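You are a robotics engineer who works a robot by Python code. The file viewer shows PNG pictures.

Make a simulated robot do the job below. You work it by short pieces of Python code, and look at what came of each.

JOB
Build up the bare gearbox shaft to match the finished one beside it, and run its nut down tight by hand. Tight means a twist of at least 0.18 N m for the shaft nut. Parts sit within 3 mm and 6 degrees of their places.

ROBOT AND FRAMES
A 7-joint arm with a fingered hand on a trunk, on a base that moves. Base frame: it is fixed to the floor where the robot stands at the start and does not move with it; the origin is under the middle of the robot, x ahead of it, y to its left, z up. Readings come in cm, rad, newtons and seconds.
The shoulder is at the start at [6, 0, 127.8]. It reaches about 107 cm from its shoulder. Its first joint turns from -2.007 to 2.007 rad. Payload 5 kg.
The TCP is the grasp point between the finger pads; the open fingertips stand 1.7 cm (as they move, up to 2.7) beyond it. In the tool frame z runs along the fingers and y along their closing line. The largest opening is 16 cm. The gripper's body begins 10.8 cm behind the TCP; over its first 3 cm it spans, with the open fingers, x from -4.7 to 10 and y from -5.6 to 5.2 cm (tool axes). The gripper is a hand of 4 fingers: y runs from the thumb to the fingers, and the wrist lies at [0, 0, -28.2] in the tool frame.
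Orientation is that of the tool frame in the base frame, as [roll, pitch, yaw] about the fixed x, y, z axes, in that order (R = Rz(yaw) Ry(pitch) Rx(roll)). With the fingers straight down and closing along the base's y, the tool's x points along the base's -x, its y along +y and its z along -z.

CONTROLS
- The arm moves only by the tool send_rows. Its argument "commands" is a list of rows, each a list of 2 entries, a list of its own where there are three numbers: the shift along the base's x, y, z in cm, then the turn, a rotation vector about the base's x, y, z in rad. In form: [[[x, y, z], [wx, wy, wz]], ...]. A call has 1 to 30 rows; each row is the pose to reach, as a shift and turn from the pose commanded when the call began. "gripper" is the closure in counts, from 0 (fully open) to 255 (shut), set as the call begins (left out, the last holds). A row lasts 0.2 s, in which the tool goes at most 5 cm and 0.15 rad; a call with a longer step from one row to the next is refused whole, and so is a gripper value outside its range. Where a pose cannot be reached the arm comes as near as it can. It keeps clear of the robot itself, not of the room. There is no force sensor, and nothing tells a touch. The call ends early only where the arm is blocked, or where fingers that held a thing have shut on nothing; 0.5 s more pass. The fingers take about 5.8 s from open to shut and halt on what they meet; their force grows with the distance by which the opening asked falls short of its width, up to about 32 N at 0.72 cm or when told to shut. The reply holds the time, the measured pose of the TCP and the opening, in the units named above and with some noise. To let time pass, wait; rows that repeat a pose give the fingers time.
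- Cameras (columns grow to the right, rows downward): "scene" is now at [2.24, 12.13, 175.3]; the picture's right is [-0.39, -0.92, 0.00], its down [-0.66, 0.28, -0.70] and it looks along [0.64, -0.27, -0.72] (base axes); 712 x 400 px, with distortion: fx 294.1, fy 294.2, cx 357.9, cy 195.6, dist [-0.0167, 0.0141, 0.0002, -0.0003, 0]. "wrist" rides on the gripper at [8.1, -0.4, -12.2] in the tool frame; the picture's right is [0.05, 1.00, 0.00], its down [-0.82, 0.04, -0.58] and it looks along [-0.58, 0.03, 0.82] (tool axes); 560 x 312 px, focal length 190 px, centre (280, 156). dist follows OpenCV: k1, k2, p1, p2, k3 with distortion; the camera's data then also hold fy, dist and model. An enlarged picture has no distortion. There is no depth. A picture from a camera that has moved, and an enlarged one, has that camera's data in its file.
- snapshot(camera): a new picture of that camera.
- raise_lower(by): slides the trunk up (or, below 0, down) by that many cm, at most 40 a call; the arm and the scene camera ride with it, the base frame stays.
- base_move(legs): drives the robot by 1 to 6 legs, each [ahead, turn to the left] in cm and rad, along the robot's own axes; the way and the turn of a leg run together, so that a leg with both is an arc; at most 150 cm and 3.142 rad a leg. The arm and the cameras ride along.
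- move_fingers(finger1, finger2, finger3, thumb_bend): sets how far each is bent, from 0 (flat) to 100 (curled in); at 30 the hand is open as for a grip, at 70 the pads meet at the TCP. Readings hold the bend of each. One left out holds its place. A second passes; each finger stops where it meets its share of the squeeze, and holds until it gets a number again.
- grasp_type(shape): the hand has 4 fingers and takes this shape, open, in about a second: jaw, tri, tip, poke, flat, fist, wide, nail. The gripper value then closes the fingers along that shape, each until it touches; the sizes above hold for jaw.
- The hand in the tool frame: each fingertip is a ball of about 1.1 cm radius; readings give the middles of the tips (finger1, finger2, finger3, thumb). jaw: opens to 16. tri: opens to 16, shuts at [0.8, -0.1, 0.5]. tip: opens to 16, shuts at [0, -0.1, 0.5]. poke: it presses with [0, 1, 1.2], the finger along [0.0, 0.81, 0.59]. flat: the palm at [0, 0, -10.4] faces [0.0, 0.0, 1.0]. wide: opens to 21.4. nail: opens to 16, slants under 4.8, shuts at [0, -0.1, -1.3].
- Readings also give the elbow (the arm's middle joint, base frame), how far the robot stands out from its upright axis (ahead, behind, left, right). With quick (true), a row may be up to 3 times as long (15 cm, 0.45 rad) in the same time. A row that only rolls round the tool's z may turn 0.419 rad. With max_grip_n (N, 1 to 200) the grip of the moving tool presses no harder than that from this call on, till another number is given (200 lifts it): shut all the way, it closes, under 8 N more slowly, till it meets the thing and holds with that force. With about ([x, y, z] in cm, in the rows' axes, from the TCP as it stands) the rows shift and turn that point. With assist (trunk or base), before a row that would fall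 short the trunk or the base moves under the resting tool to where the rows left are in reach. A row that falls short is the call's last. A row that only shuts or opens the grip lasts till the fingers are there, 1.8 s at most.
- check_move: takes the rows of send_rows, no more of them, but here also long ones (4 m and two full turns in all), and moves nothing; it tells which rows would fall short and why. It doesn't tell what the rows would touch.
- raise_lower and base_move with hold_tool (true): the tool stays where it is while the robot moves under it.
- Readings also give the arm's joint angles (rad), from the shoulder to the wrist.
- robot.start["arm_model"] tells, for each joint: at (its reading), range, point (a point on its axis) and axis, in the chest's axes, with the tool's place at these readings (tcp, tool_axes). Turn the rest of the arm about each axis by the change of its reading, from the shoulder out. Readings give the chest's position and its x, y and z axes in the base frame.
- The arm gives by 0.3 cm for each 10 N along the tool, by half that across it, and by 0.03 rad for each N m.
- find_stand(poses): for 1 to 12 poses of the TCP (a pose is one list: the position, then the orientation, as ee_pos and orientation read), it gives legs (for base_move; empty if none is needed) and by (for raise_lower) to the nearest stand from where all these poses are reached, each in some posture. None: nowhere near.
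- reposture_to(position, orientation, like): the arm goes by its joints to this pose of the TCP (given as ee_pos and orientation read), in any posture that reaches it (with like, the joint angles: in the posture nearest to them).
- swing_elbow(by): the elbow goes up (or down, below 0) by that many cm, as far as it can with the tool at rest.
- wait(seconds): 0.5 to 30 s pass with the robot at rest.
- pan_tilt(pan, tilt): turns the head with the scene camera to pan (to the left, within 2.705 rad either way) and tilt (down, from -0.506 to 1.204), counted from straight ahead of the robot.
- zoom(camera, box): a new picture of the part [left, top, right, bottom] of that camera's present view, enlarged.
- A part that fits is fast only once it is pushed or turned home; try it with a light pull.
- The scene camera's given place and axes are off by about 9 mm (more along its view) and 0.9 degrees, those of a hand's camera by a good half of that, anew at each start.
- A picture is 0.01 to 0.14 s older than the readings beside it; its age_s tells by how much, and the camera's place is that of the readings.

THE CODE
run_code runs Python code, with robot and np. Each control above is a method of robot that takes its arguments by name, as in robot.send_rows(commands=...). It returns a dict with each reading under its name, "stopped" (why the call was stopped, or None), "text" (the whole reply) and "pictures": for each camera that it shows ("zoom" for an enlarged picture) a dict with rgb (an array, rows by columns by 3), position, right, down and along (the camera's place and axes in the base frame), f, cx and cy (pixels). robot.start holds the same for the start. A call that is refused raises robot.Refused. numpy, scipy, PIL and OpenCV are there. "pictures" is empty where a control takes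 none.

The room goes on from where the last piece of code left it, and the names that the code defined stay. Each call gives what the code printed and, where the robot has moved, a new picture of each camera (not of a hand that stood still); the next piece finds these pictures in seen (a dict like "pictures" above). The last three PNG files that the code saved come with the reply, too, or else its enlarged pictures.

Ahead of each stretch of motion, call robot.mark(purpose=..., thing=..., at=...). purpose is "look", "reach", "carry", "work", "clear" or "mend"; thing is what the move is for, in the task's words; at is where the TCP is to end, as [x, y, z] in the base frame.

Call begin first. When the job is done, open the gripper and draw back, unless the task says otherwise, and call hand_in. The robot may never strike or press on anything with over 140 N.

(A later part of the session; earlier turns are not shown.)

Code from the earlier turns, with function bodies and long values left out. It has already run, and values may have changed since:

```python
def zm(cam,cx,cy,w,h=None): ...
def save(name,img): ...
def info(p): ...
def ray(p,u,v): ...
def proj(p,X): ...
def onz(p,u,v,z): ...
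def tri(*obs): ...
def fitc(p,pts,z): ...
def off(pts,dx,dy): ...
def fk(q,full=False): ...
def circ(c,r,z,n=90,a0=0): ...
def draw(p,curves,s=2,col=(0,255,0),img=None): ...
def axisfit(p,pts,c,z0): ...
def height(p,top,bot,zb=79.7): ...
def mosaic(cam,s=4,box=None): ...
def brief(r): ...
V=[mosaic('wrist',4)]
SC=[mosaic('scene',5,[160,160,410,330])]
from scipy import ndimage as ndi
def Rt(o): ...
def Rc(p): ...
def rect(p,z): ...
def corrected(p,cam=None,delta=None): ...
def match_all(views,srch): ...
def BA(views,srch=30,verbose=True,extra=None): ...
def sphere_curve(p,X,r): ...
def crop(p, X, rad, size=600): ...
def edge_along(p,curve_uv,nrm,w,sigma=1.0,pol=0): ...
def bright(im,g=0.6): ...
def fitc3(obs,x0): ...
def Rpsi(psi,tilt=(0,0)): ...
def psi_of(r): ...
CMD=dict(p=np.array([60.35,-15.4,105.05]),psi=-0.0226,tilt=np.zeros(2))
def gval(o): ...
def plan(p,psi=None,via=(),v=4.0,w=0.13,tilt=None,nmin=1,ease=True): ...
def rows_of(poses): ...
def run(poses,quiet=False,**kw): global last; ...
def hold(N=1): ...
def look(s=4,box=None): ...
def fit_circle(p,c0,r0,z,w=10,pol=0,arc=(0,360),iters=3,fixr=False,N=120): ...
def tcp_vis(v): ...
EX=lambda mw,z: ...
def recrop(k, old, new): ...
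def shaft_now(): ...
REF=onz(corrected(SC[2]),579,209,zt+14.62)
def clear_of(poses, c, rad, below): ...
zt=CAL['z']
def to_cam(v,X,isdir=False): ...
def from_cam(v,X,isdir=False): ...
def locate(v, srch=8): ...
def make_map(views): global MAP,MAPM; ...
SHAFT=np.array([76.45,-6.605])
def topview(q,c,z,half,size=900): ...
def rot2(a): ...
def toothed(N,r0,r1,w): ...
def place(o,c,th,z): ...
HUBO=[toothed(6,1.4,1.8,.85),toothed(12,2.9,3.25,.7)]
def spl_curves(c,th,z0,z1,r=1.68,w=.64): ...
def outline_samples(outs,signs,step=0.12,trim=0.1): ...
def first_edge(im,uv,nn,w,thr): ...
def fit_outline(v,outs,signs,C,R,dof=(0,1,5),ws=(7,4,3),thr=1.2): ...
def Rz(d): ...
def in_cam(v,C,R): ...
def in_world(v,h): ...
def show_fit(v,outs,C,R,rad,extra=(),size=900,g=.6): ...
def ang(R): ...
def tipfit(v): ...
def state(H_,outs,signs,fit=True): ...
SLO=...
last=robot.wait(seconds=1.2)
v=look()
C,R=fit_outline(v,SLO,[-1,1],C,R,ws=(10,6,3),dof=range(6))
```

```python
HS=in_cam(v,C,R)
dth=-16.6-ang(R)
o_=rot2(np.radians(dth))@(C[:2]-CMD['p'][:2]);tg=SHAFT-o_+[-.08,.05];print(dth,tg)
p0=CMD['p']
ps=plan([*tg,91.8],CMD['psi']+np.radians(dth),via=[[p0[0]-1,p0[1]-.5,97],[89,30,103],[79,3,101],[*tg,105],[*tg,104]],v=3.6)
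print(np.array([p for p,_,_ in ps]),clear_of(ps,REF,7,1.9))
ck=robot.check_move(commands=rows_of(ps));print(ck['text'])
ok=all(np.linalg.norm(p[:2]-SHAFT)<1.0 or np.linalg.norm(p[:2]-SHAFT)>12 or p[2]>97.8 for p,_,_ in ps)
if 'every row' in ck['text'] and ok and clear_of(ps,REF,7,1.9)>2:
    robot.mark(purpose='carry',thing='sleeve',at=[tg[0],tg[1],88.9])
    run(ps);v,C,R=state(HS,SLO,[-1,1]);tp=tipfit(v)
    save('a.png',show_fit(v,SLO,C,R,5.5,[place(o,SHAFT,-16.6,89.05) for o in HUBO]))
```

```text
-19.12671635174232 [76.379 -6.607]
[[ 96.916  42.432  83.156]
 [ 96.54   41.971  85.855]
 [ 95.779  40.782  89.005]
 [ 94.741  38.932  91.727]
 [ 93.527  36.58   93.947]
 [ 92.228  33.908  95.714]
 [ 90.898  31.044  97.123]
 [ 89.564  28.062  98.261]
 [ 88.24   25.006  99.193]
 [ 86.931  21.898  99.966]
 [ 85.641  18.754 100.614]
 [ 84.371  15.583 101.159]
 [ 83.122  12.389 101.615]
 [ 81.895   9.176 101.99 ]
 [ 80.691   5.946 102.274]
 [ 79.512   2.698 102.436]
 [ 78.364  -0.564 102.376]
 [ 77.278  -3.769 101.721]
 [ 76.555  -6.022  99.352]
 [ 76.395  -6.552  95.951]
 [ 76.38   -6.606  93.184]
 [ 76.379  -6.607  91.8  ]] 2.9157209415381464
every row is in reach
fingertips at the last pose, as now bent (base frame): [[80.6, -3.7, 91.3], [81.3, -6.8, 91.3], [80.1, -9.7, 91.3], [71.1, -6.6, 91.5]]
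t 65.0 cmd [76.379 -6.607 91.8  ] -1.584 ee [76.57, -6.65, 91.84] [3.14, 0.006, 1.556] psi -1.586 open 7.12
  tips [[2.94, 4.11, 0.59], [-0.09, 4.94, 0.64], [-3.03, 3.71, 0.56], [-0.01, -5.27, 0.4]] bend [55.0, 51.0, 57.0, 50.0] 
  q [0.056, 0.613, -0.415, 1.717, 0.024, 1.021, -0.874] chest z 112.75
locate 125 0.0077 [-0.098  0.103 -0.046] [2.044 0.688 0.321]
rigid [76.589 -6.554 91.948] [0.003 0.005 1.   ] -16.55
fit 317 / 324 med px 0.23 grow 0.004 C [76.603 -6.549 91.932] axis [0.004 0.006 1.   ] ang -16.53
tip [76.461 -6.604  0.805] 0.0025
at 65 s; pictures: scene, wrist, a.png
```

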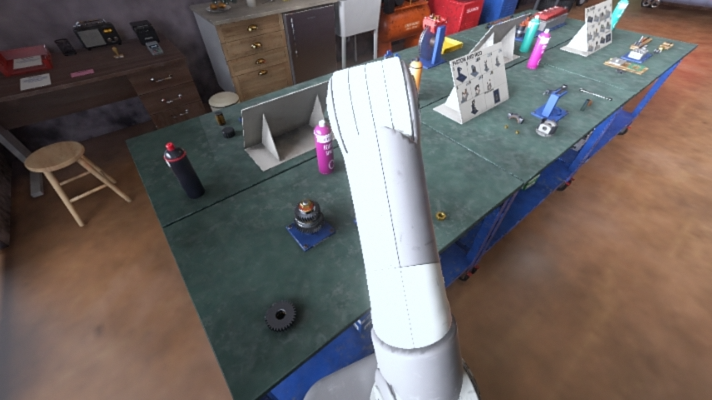

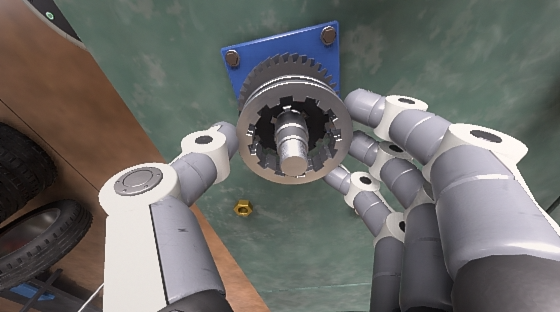

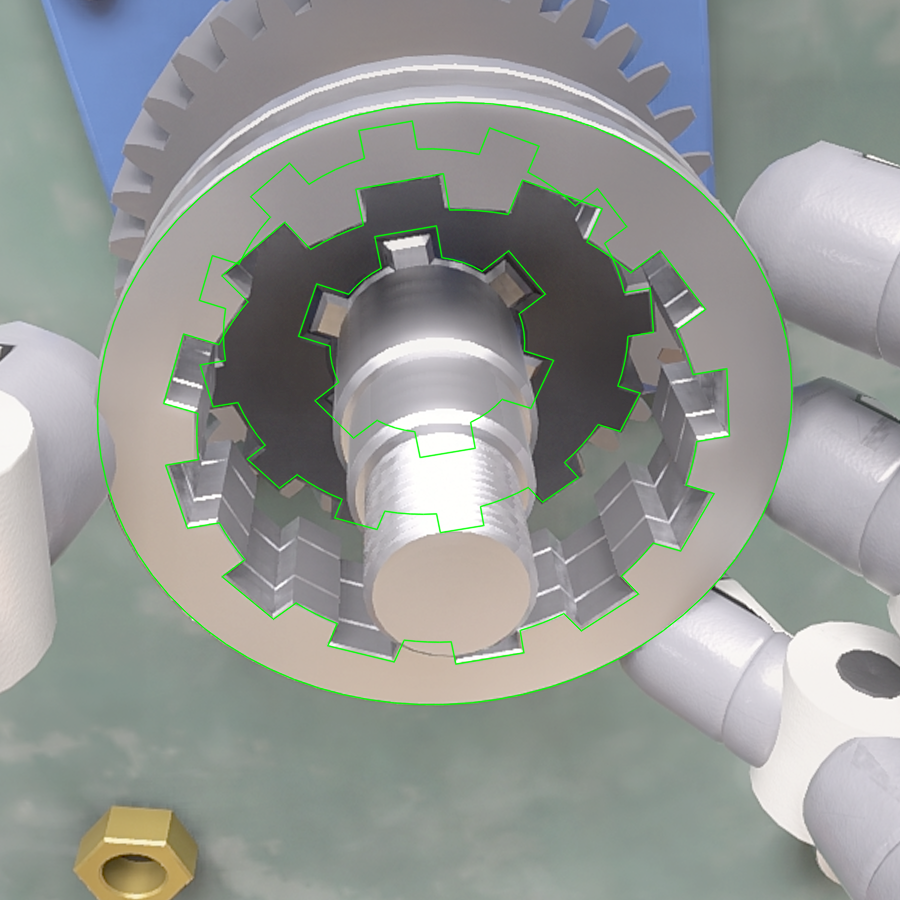

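```python
HC=np.array([76.445,-6.63])
d=HC-(C-1.9*R[:,2])[:2];p1=CMD['p']+[d[0],d[1],-.8]
run(plan(p1,via=[[p1[0],p1[1],91.7]],v=.5))
v,C,R=state(HS,SLO,[-1,1]);tp=tipfit(v)
d=HC-(C-1.9*R[:,2])[:2];print('off',d)
if np.linalg.norm(d)<.06:
    run(plan(CMD['p']+[d[0]*.6,d[1]*.6,-.7],v=.25,ease=False))
    v,C,R=state(HS,SLO,[-1,1])
save('a.png',show_fit(v,SLO,C,R,5.5))
```

```text
t 65.7 cmd [76.23  -6.676 91.   ] -1.584 ee [76.37, -6.89, 91.18] [3.137, -0.001, 1.554] psi -1.588 open 7.12
  tips [[2.94, 4.11, 0.59], [-0.09, 4.94, 0.64], [-3.03, 3.71, 0.56], [-0.01, -5.27, 0.4]] bend [55.0, 51.0, 57.0, 50.0] 
  q [0.07, 0.62, -0.405, 1.726, 0.044, 1.0, -0.885] chest z 112.74
locate 175 0.0074 [-0.035  0.099  0.064] [0.607 0.338 0.647]
rigid [76.383 -6.682 91.137] [-0.001 -0.003  1.   ] -16.54
fit 308 / 324 med px 0.27 grow 0.006 C [76.397 -6.678 91.119] axis [ 0.002 -0.002  1.   ] ang -16.53
tip [76.465 -6.606  0.805] 0.0028
off [0.051 0.043]
at 66 s; pictures: scene, wrist, a.png
```

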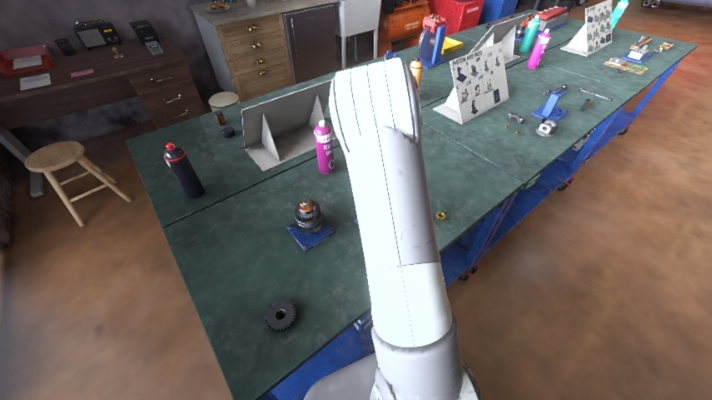

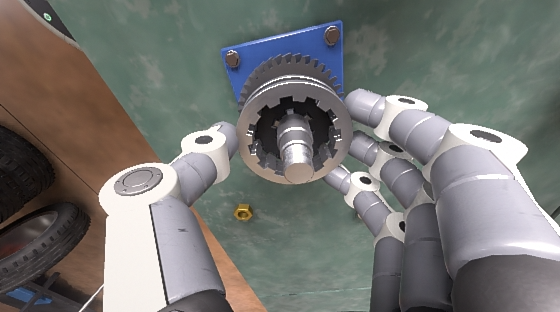

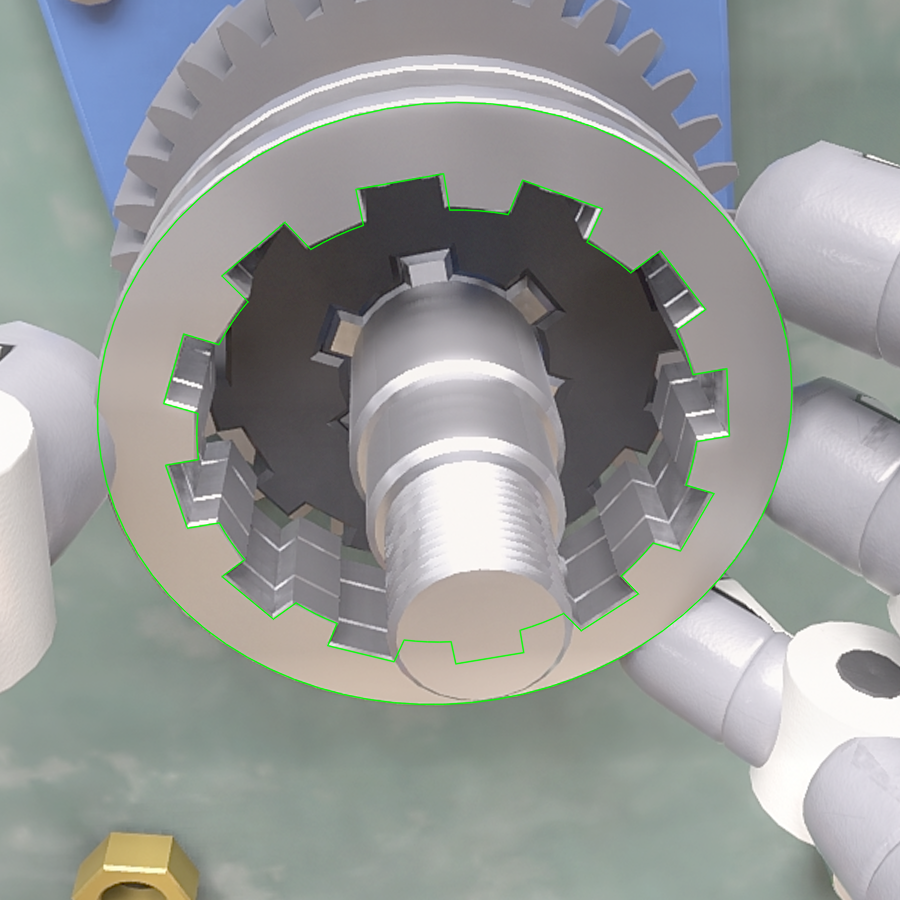

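```python
p1=CMD['p']+[.05,.04,0]
run([(p1+[0,0,-z],CMD['psi'],CMD['tilt']) for z in (.05,.2,.4,.65)])
v,C,R=state(HS,SLO,[-1,1])
if C[2]<90.65 and R[2,2]>.9997:
    run(plan(CMD['p']+[0,0,88.93-C[2]],v=.6))
    v,C,R=state(HS,SLO,[-1,1])
save('a.png',show_fit(v,SLO,C,R,5.5))
```

```text
t 67.0 cmd [76.28  -6.636 90.35 ] -1.584 ee [76.41, -6.88, 90.47] [3.137, -0.001, 1.554] psi -1.588 open 7.12
  tips [[2.94, 4.11, 0.59], [-0.09, 4.94, 0.64], [-3.03, 3.71, 0.56], [-0.01, -5.27, 0.4]] bend [55.0, 51.0, 57.0, 50.0] 
  q [0.072, 0.63, -0.401, 1.73, 0.052, 0.984, -0.883] chest z 112.74
locate 170 0.0073 [-0.089  0.073  0.038] [-0.031  0.917  0.145]
rigid [76.428 -6.662 90.452] [-0.001 -0.003  1.   ] -16.51
fit 295 / 324 med px 0.33 grow 0.007 C [76.446 -6.663 90.434] axis [-0.    -0.001  1.   ] ang -16.45
t 67.9 cmd [76.28  -6.636 88.846] -1.584 ee [76.49, -6.72, 88.85] [3.139, -0.001, 1.554] psi -1.588 open 7.12
  tips [[2.94, 4.11, 0.59], [-0.09, 4.94, 0.64], [-3.03, 3.71, 0.56], [-0.01, -5.27, 0.4]] bend [55.0, 51.0, 57.0, 50.0] 
  q [0.08, 0.654, -0.391, 1.731, 0.072, 0.953, -0.881] chest z 112.75
locate 150 0.0073 [0.006 0.023 0.082] [ 2.428 -0.011  0.284]
rigid [76.445 -6.655 88.944] [ 0.001 -0.003  1.   ] -16.5
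fit 308 / 324 med px 0.47 grow 0.013 C [76.459 -6.665 88.902] axis [0.002 0.001 1.   ] ang -16.53
at 68 s; pictures: scene, wrist, a.png
```

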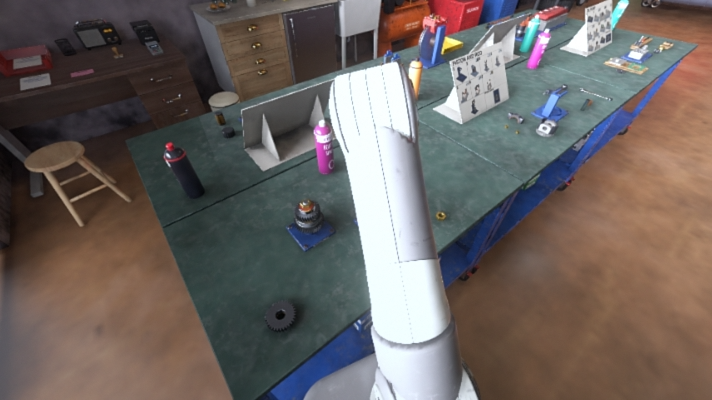

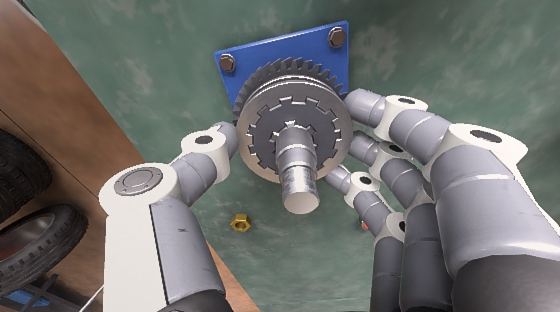

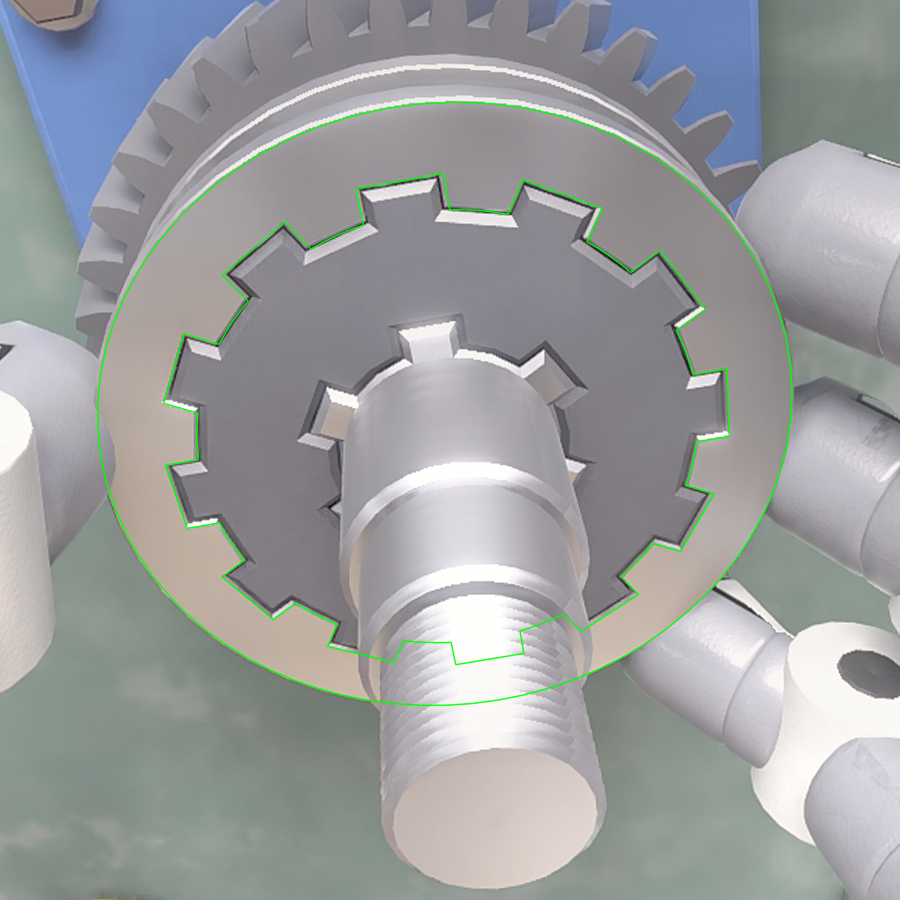

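```python
cs=corrected(SC[2]);g2=onz(cs,452,773.5,zt+2.4)[:2];print('g2',g2)
robot.mark(purpose='clear',thing='sleeve',at=[76.3,-6.6,88.9])
run(hold(1),gripper=gval(11.3))
v=look();locate(v);Cs,Rs=fit_outline(v,SLO,[-1,1],C,R,dof=range(6),ws=(12,7,4,3))
ps=plan([g2[0],g2[1],87.5],-1.45,via=[[76.3,-6.6,100],[64,18,99]],v=4.0)
print(np.array([p for p,_,_ in ps]),clear_of(ps,REF,9.5,1.8))
ck=robot.check_move(commands=rows_of(ps));print(ck['text'])
if last['opening']>10 and 'every row' in ck['text'] and clear_of(ps,REF,9.5,1.8)>2:
    robot.mark(purpose='reach',thing='small gear',at=[g2[0],g2[1],82.2])
    run(ps);v=look();locate(v);q=corrected(v)
    k=crop(q,[*g2,zt+2],5,900)
    x,e=fit_circle(k,g2,1.33,zt+2.3,w=12);print(x,e,tcp_vis(v)[0])
    save('a.png',bright(draw(k,[circ(x,x[2],zt+2.3),circ(x,4.1,zt+2.4)],s=1)))
```

```text
g2 [58.32  32.284]
t 69.5 cmd [76.28  -6.636 88.846] -1.584 ee [76.5, -6.72, 88.84] [3.137, -0.001, 1.554] psi -1.588 open 10.94
  tips [[3.0, 6.72, 0.61], [0.02, 6.71, 0.63], [-2.98, 6.7, 0.66], [0.03, -6.8, 0.42]] bend [42.0, 42.0, 42.0, 43.0] 
  q [0.08, 0.654, -0.389, 1.731, 0.073, 0.953, -0.881] chest z 112.75
locate 167 0.008 [0.003 0.033 0.07 ] [ 2.158 -0.542  0.164]
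fit 306 / 324 med px 0.43 grow 0.012 C [76.455 -6.654 88.907] axis [-0. -0.  1.] ang -16.47
[[76.197 -6.458 90.395]
 [75.512 -5.061 93.072]
 [74.071 -2.118 95.167]
 [72.425  1.264 96.232]
 [70.735  4.767 96.654]
 [69.048  8.299 96.628]
 [67.384 11.821 96.25 ]
 [65.754 15.315 95.57 ]
 [64.169 18.763 94.61 ]
 [62.64  22.15  93.379]
 [61.181 25.455 91.871]
 [59.811 28.65  90.073]
 [58.795 31.102 88.411]
 [58.32  32.284 87.5  ]] 3.9020402613506002
every row is in reach
fingertips at the last pose, as now bent (base frame): [[64.7, 36.0, 87.0], [65.0, 33.0, 87.0], [65.4, 30.0, 87.0], [51.5, 31.4, 87.2]]
t 72.8 cmd [58.32  32.284 87.5  ] -1.45 ee [58.35, 32.2, 87.62] [3.139, 0.003, 1.692] psi -1.45 open 10.94
  tips [[3.0, 6.72, 0.61], [0.02, 6.71, 0.63], [-2.98, 6.7, 0.66], [0.03, -6.8, 0.42]] bend [42.0, 42.0, 42.0, 43.0] 
  q [-0.691, 0.319, -0.22, 2.327, -0.016, 0.586, 0.072] chest z 112.73
locate 185 0.008 [0.152 0.01  0.024] [-0.343  0.434  0.567]
[58.272 32.322  1.312] 0.0037660897734276277 [58.558 32.188 87.565]
at 73 s; pictures: scene, wrist, a.png
```

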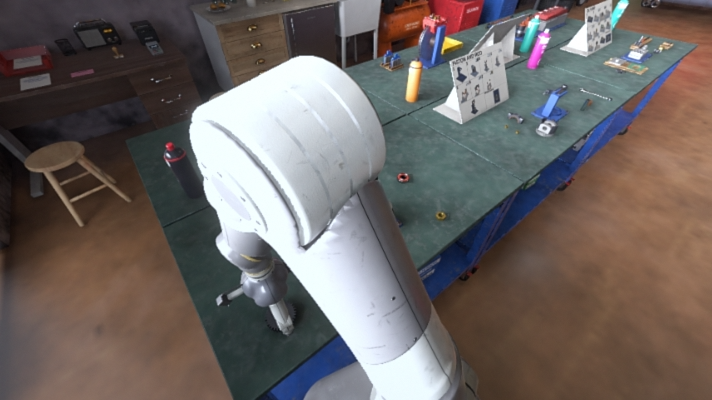

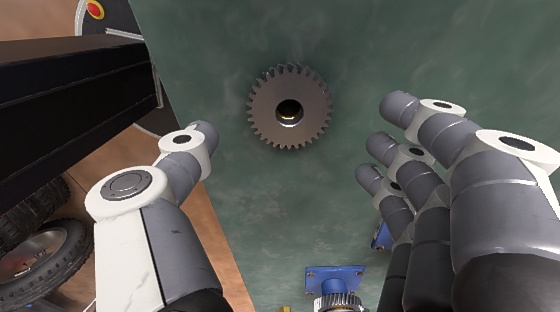

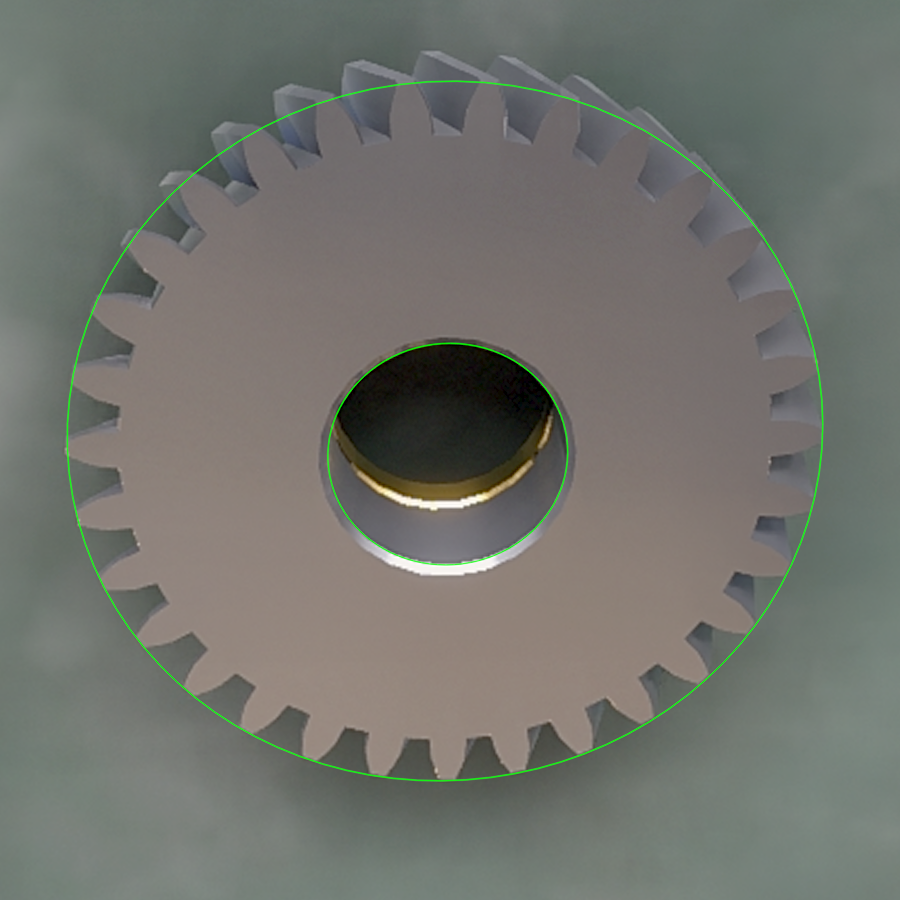

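```python
g2=x[:2]
a=np.linspace(0,2*np.pi,2048,endpoint=False)
uv=proj(q,np.c_[g2[0]+3.85*np.cos(a),g2[1]+3.85*np.sin(a),np.full(2048,zt+2.4)])-.5
im=q['rgb'].astype(float);sg=ndi.map_coordinates(im[...,0]-im[...,1],[uv[:,1],uv[:,0]],order=1)
Fq=np.fft.rfft(sg);Nt=20+np.argmax(np.abs(Fq[20:50]));th=np.degrees(-np.angle(Fq[Nt])/Nt);print(Nt,th)
loc=[(3.55,-.22),(3.8,-.205),(4.1,-.085),(4.1,.085),(3.8,.205),(3.55,.22)]
o=np.array([rot2(2*np.pi*i/Nt)@np.array(p) for i in range(Nt) for p in loc]);G2O=[circ([0,0],1.40,0,48)[:,:2],np.vstack([o,o[:1]])]
C,R=fit_outline(v,G2O,[-1,1],[*g2,zt+2.4],Rz(th))
run(plan([C[0]-.05,C[1]+.08,82.05],v=1.6))
v=look();locate(v)
C,R=fit_outline(v,G2O,[-1,1],C,R,dof=range(6));print(tcp_vis(v)[0])
save('a.png',show_fit(v,G2O,C,R,7))
```

```text
31 2.4469497775619296
fit 295 / 296 med px 0.17 grow -0.004 C [58.267 32.326 82.451] axis [0. 0. 1.] ang 2.42
t 74.2 cmd [58.217 32.406 82.05 ] -1.45 ee [58.38, 32.23, 82.04] [3.141, 0.002, 1.692] psi -1.45 open 10.94
  tips [[3.0, 6.72, 0.61], [0.02, 6.71, 0.63], [-2.98, 6.7, 0.66], [0.03, -6.8, 0.42]] bend [42.0, 42.0, 42.0, 43.0] 
  q [-0.663, 0.461, -0.185, 2.33, 0.117, 0.422, 0.037] chest z 112.78
locate 110 0.0106 [-0.081  0.06  -0.028] [0.763 0.557 0.019]
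fit 291 / 296 med px 0.24 grow -0.002 C [58.278 32.305 82.424] axis [ 0. -0.  1.] ang 2.42
[58.406 32.306 82.115]
at 74 s; pictures: scene, wrist, a.png
```

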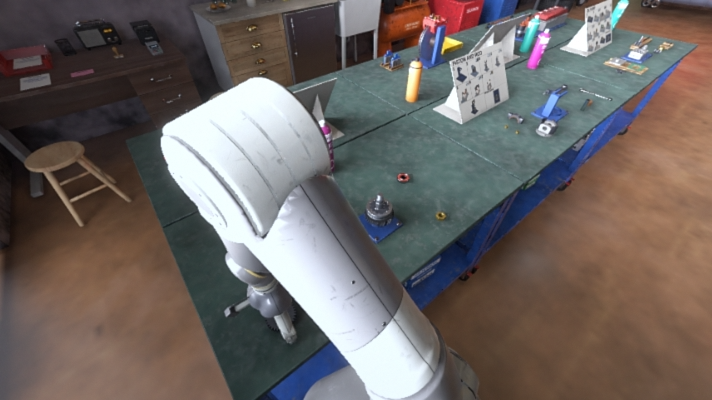

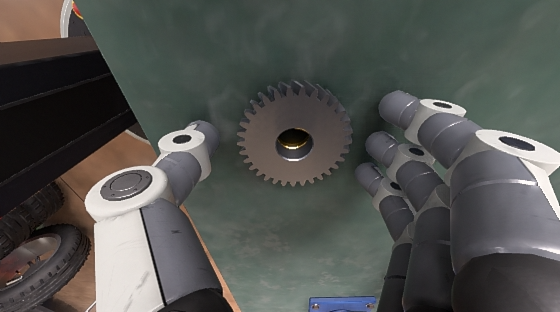

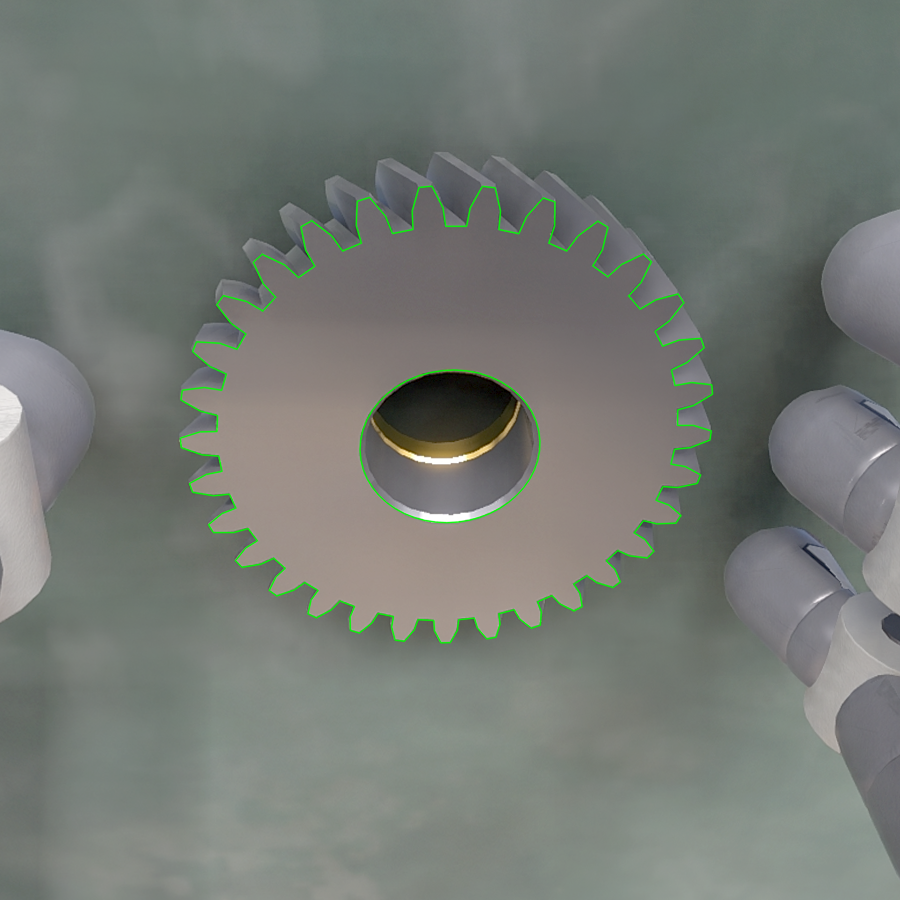

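```python
run(hold(1),gripper=255,max_grip_n=22)
v=look();locate(v)
C,R=fit_outline(v,G2O,[-1,1],C,R,dof=range(6),ws=(10,7,4,3));print(tcp_vis(v)[0])
HG=in_cam(v,C,R)
ft=np.array(last['fingertips'])
dth=np.degrees(-1.6+1.45)
o_=rot2(np.radians(dth))@(C[:2]-CMD['p'][:2]);tg=SHAFT-o_+[-.04,0];print(dth,tg)
p0=CMD['p']
ps=plan([*tg,97.4],-1.6,via=[[p0[0],p0[1],94],[65,14,101],[*tg,103]],v=3.6)
print(np.array([p for p,_,_ in ps])[-7:],clear_of(ps,REF,7.5,2.1))
ck=robot.check_move(commands=rows_of(ps));print(ck['text'])
if 'every row' in ck['text'] and abs(ft[0,1]-ft[2,1])<.7 and ft[1,1]-ft[3,1]>9.3 and clear_of(ps,REF,7.5,2.1)>2:
    robot.mark(purpose='carry',thing='small gear',at=[tg[0],tg[1],91.1])
    run(ps);v,C,R=state(HG,G2O,[-1,1])
save('a.png',show_fit(v,G2O,C,R,6,[circ(SHAFT,.8,94.68)]))
```

```text
t 77.0 cmd [58.217 32.406 82.05 ] -1.45 ee [58.37, 32.24, 82.04] [3.138, 0.002, 1.692] psi -1.45 open 6.79
  tips [[3.0, 3.87, 0.62], [0.07, 4.82, 0.54], [-2.95, 3.62, 0.6], [0.04, -5.06, 0.39]] bend [56.0, 51.0, 57.0, 51.0] 
  q [-0.663, 0.461, -0.183, 2.332, 0.119, 0.419, 0.038] chest z 112.77
locate 100 0.0102 [-0.09   0.052 -0.027] [ 0.966 -0.074  0.404]
fit 284 / 296 med px 0.23 grow -0.003 C [58.265 32.298 82.425] axis [-0.001 -0.     1.   ] ang 2.46
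[58.389 32.313 82.11 ]
-8.594366926962357 [76.379 -6.49 ]
[[ 68.473   9.05   99.386]
 [ 70.024   5.856  99.928]
 [ 71.614   2.651 100.251]
 [ 73.24   -0.551 100.289]
 [ 74.884  -3.71   99.857]
 [ 76.104  -5.988  98.674]
 [ 76.379  -6.49   97.4  ]] 7.056465940065385
every row is in reach
fingertips at the last pose, as now bent (base frame): [[80.4, -3.7, 96.9], [81.2, -6.7, 96.9], [80.0, -9.7, 96.9], [71.4, -6.4, 97.1]]
t 80.7 cmd [76.379 -6.49  97.4  ] -1.6 ee [76.55, -6.76, 97.37] [-3.138, -0.002, 1.543] psi -1.599 open 6.78
  tips [[3.0, 3.87, 0.62], [0.07, 4.82, 0.54], [-2.95, 3.62, 0.6], [0.04, -5.06, 0.39]] bend [56.0, 51.0, 57.0, 51.0] 
  q [0.009, 0.545, -0.483, 1.679, -0.026, 1.166, -0.908] chest z 112.68
locate 182 0.0064 [0.108 0.068 0.053] [-1.257  0.694  0.804]
rigid [76.583 -6.608 97.687] [ 0.006 -0.004  1.   ] -6.19
fit 293 / 296 med px 0.22 grow -0.004 C [76.577 -6.604 97.662] axis [ 0.005 -0.001  1.   ] ang -6.14
at 81 s; pictures: scene, wrist, a.png
```

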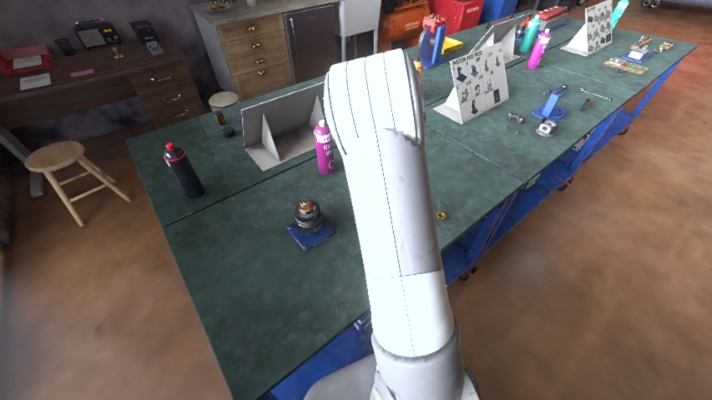

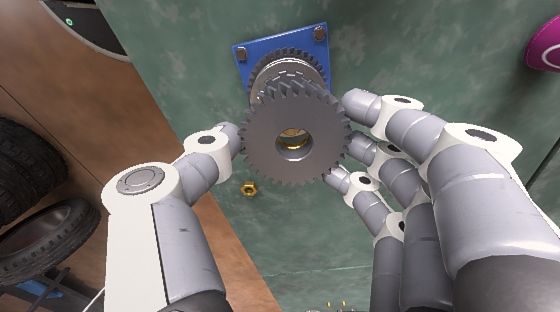

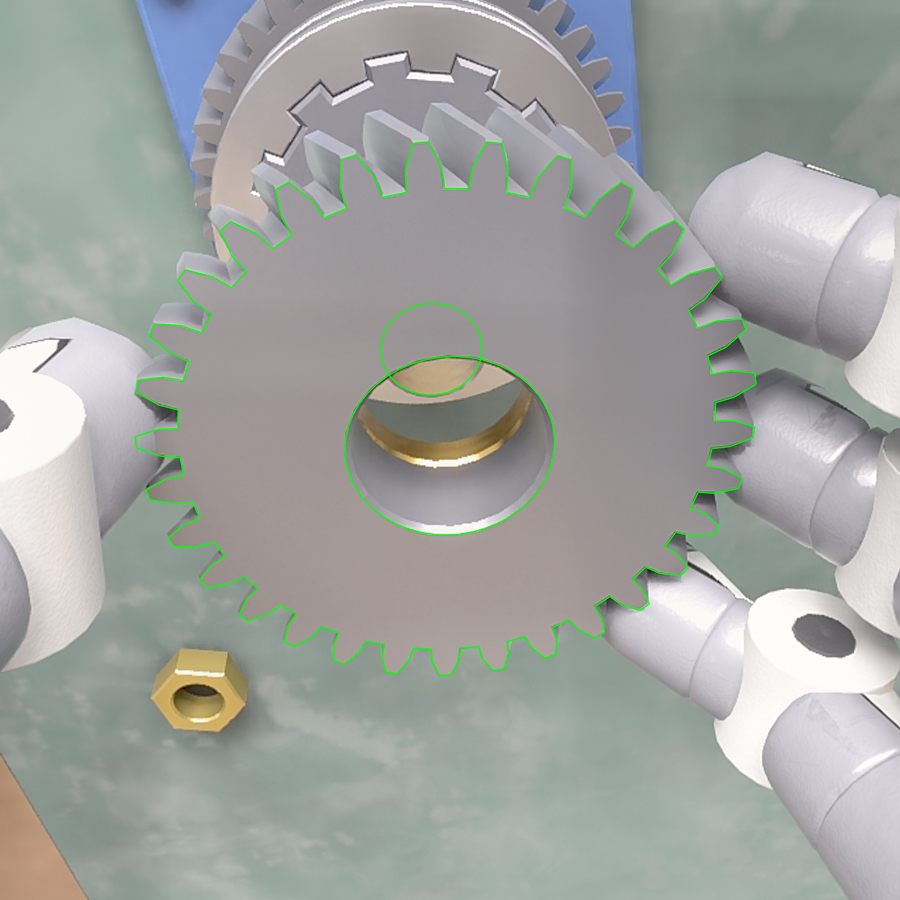

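```python
SHAFT=np.array([76.46,-6.61])
p1=CMD['p']+[-.09,-.11,-3.45]
run(plan(p1,via=[[p1[0],p1[1],96.9]],v=1.2))
v,C,R=state(HG,G2O,[-1,1]);tp=tipfit(v)
d=tp-(C-2.4*R[:,2])[:2];print('off',d)
if np.linalg.norm(d)<.09:
    p1=CMD['p']+[d[0]*.8,d[1]*.8,0];dz=C[2]-93.4
    run([(p1+[0,0,-dz*f],CMD['psi'],CMD['tilt']) for f in (.1,.35,.65,1)])
    v,C,R=state(HG,G2O,[-1,1])
    if C[2]<93.6 and R[2,2]>.9997:
        run(plan(CMD['p']+[0,0,91.4-C[2]],v=.6))
        v,C,R=state(HG,G2O,[-1,1])
save('a.png',show_fit(v,G2O,C,R,6,[circ(SHAFT,.8,94.68)]))
```

```text
t 81.9 cmd [76.289 -6.6   93.95 ] -1.6 ee [76.35, -6.77, 94.03] [-3.14, -0.002, 1.543] psi -1.599 open 6.78
  tips [[3.0, 3.87, 0.62], [0.07, 4.82, 0.54], [-2.95, 3.62, 0.6], [0.04, -5.06, 0.39]] bend [56.0, 51.0, 57.0, 51.0] 
  q [0.024, 0.586, -0.463, 1.709, 0.024, 1.079, -0.899] chest z 112.68
locate 169 0.0065 [ 0.05   0.2   -0.055] [-0.448  0.612 -0.595]
rigid [76.407 -6.679 94.277] [ 0.005 -0.004  1.   ] -6.2
fit 293 / 296 med px 0.23 grow -0.003 C [76.4   -6.677 94.25 ] axis [ 0.004 -0.001  1.   ] ang -6.16
tip [76.468 -6.616  0.806] 0.0023
off [0.078 0.059]
at 82 s; pictures: scene, wrist, a.png
```

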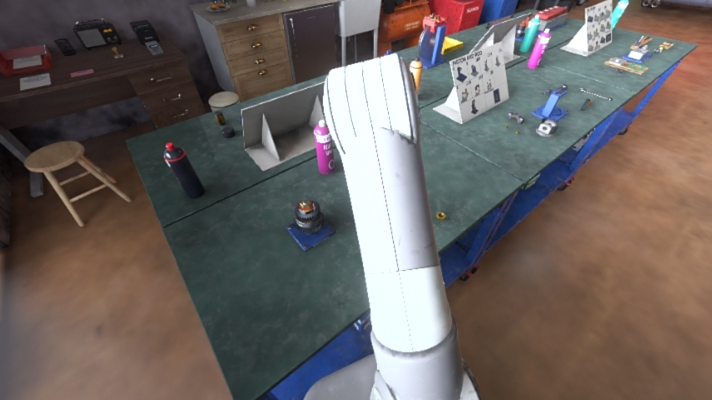

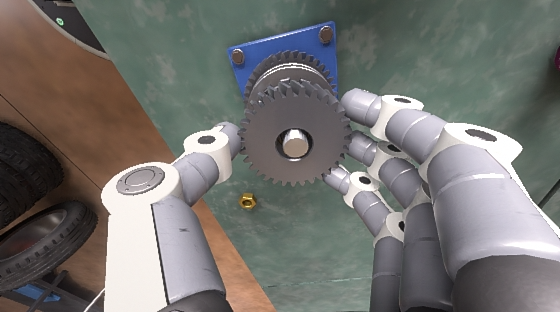

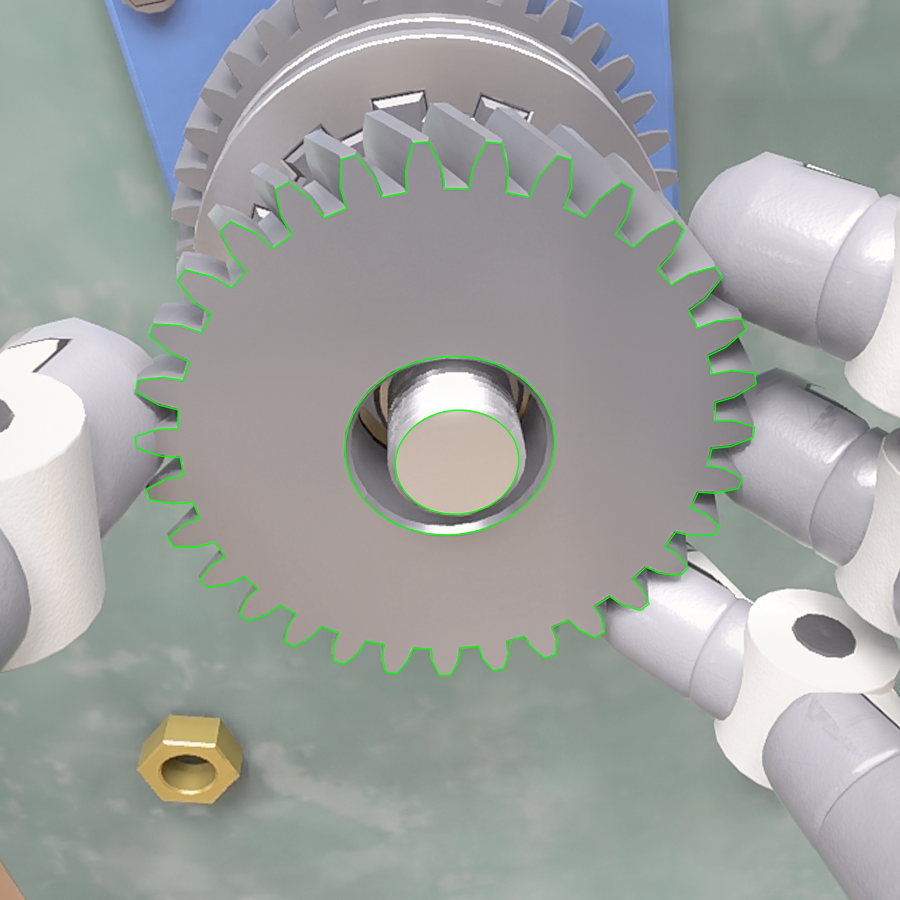

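```python
p1=CMD['p']+[d[0]*.75,d[1]*.75,0];dz=C[2]-93.4
run([(p1+[0,0,-dz*f],CMD['psi'],CMD['tilt']) for f in (.15,.4,.7,1)])
v,C,R=state(HG,G2O,[-1,1])
if C[2]<93.6 and R[2,2]>.9997:
    run(plan(CMD['p']+[0,0,91.38-C[2]],v=.6))
    v,C,R=state(HG,G2O,[-1,1])
save('a.png',show_fit(v,G2O,C,R,6,[circ(SHAFT,.8,94.68)]))
# bearing and nut from stored views
ks=[crop(corrected(w),[93.3,-25.5,81],3.3,500) for w in (V[2],V[11],SC[3])]
kn=[crop(corrected(w),[69.8,-27.6,81],2.6,500) for w in (V[2],V[1],V[-1])]
save('b.png',np.vstack([np.hstack([k['rgb'] for k in ks]),np.hstack([k['rgb'] for k in kn])]))
```

```text
t 83.6 cmd [76.347 -6.556 93.1  ] -1.6 ee [76.29, -6.55, 93.12] [-3.14, 0.0, 1.543] psi -1.599 open 6.8
  tips [[3.0, 3.87, 0.62], [0.07, 4.82, 0.54], [-2.95, 3.62, 0.6], [0.04, -5.06, 0.39]] bend [56.0, 51.0, 57.0, 51.0] 
  q [0.026, 0.597, -0.457, 1.716, 0.037, 1.058, -0.894] chest z 112.68
locate 133 0.0073 [ 0.008  0.022 -0.114] [ 1.971  0.391 -0.36 ]
rigid [76.469 -6.599 93.428] [ 0.004 -0.003  1.   ] -6.21
fit 283 / 296 med px 0.23 grow -0.003 C [76.466 -6.604 93.394] axis [0.004 0.004 1.   ] ang -6.16
t 84.8 cmd [76.347 -6.556 91.086] -1.6 ee [76.47, -6.72, 91.31] [-3.138, 0.0, 1.543] psi -1.599 open 6.76
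  tips [[3.0, 3.87, 0.62], [0.07, 4.82, 0.54], [-2.95, 3.62, 0.6], [0.04, -5.06, 0.39]] bend [56.0, 51.0, 57.0, 51.0] 
  q [0.037, 0.627, -0.443, 1.721, 0.063, 1.019, -0.892] chest z 112.68
locate 171 0.0077 [0.104 0.04  0.047] [-0.252  0.196  0.558]
rigid [76.498 -6.612 91.552] [ 0.005 -0.003  1.   ] -6.21
fit 285 / 296 med px 0.25 grow -0.003 C [76.483 -6.623 91.522] axis [0.006 0.001 1.   ] ang -6.18
at 85 s; pictures: scene, wrist, a.png, b.png
```

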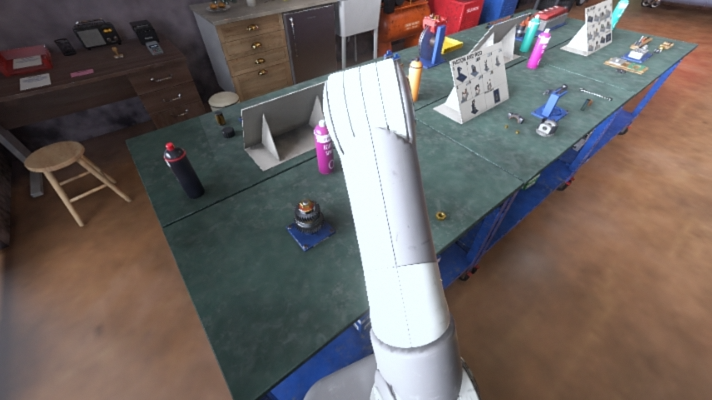

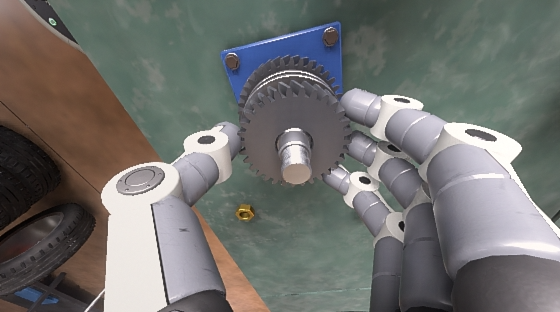

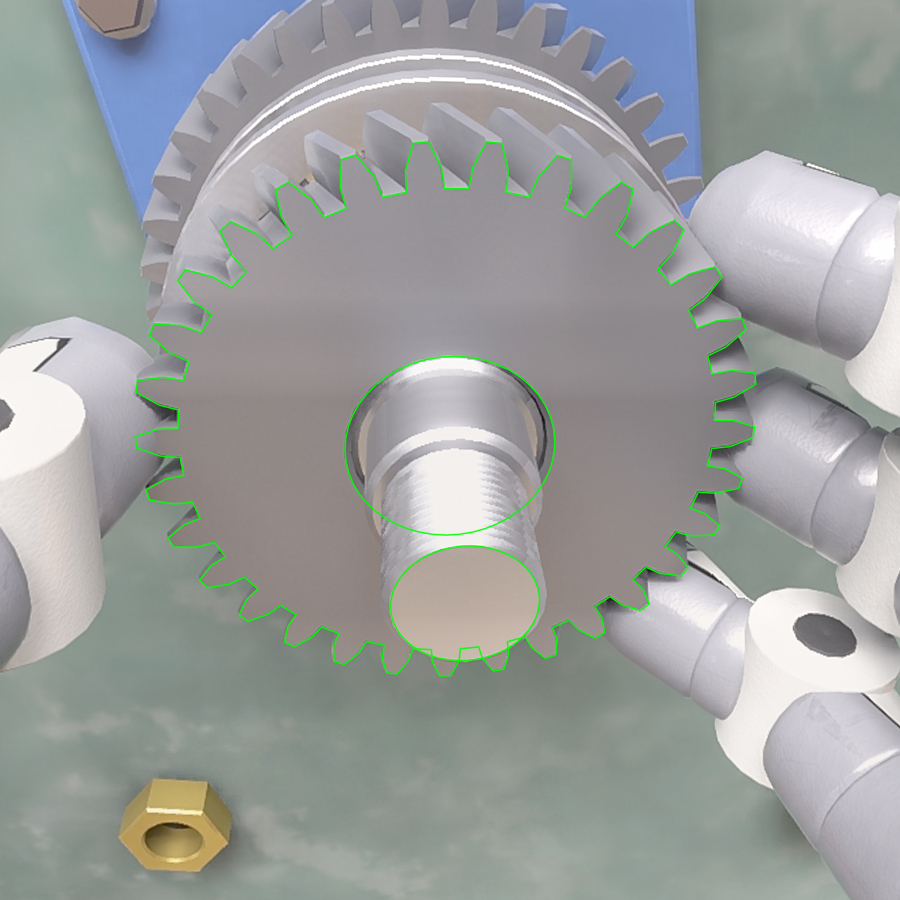

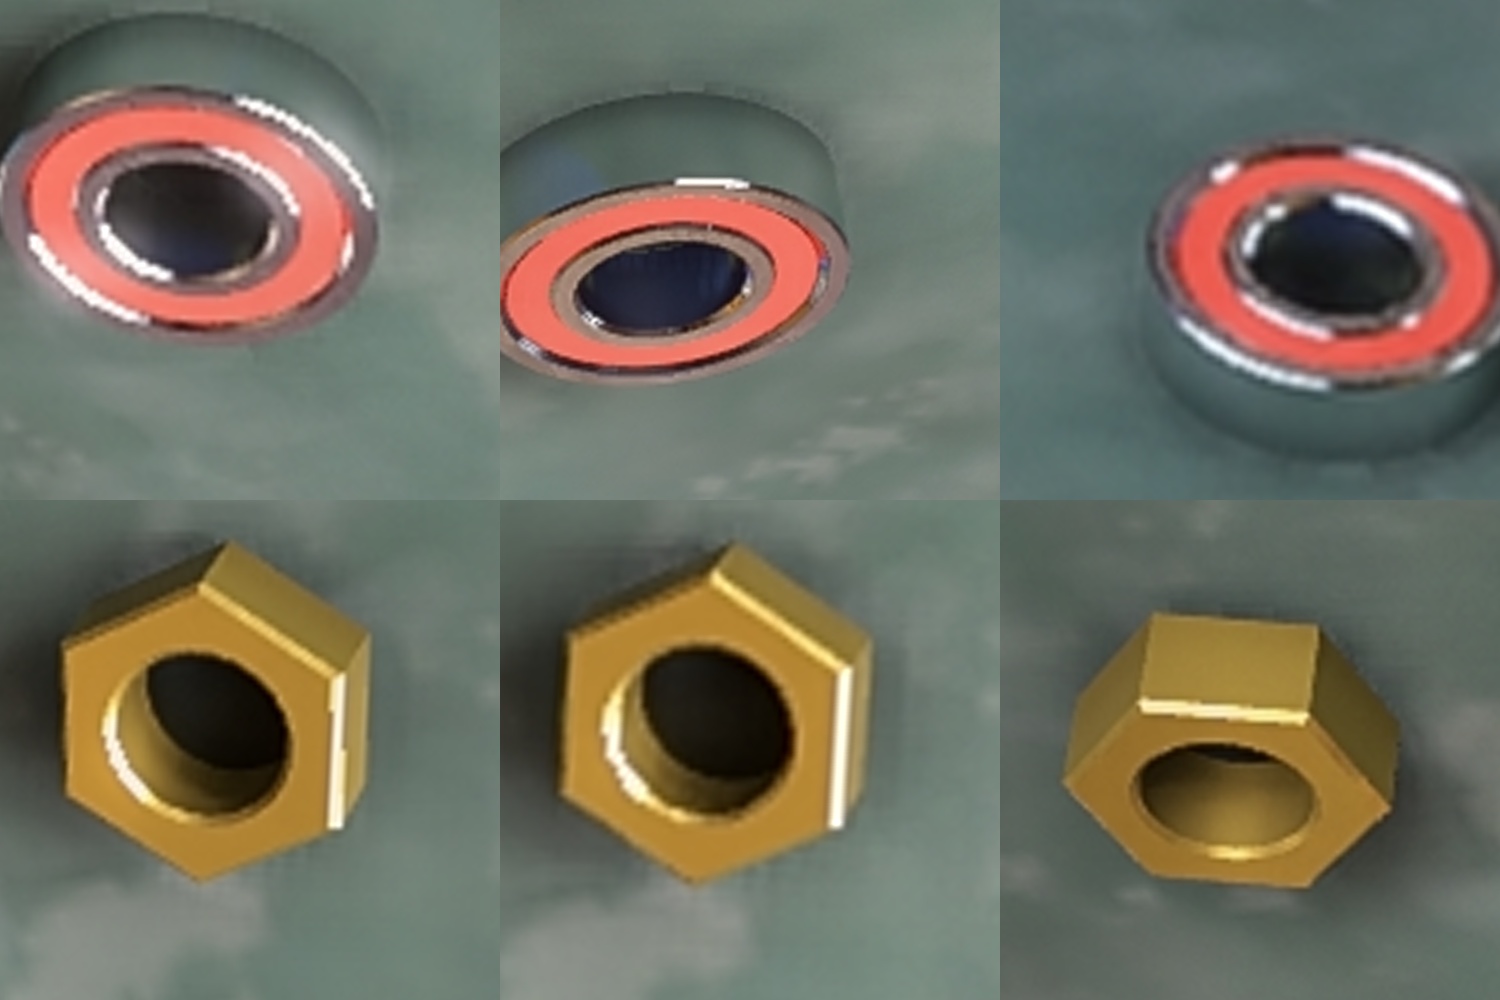

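```python
brg,e=tri((ks[0],188,218),(ks[1],163,286),(ks[2],336,258));print('brg',brg,e,brg[2]-zt)
nut,e=tri((kn[0],197,237),(kn[1],197,237),(kn[2],226,302));print('nut',nut,e,nut[2]-zt)
for uv in [(198,590),(331,679),(330,829),(200,883),(66,793),(64,650)]:
    d=onz(kn[0],uv[0],uv[1]-500,nut[2])[:2]-nut[:2];print(round(np.linalg.norm(d),2),round(np.degrees(np.arctan2(d[1],d[0]))%60,1))
sh=np.array([18.37+6,15.16-.13]);print('reach',np.linalg.norm(brg[:2]-sh),np.degrees(np.arctan2(*(brg[:2]-sh)[::-1])))
robot.mark(purpose='clear',thing='small gear',at=[76.4,-6.6,91.2])
run(hold(1),gripper=gval(10.2))
v=look();locate(v);Cg,Rg=fit_outline(v,G2O,[-1,1],C,R,dof=range(6),ws=(10,7,4,3))
```

```text
brg [ 92.294 -26.169  81.399] [0.025 0.003 0.026] 1.3480240161651125
nut [ 69.539 -28.07   81.329] [0.022 0.029 0.008] 1.2781164416960706
1.67 53.9
1.66 55.5
1.67 54.1
1.67 56.2
1.63 54.3
1.64 54.0
reach 79.44195464676199 -31.238676644295097
t 86.3 cmd [76.347 -6.556 91.086] -1.6 ee [76.33, -6.56, 91.17] [-3.14, -0.002, 1.543] psi -1.599 open 10.2
  tips [[3.03, 6.11, 0.57], [0.02, 6.21, 0.73], [-3.03, 6.19, 0.61], [-0.03, -6.52, 0.42]] bend [45.0, 44.0, 44.0, 45.0] 
  q [0.037, 0.627, -0.443, 1.723, 0.065, 1.016, -0.892] chest z 112.68
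locate 187 0.0074 [0.049 0.163 0.023] [-0.143 -0.525 -0.496]
fit 281 / 296 med px 0.23 grow -0.005 C [76.481 -6.613 91.438] axis [-0. -0.  1.] ang -6.2
at 86 s; pictures: scene, wrist, 1154_zoom.png, 1155_zoom.png, 1156_zoom.png
```

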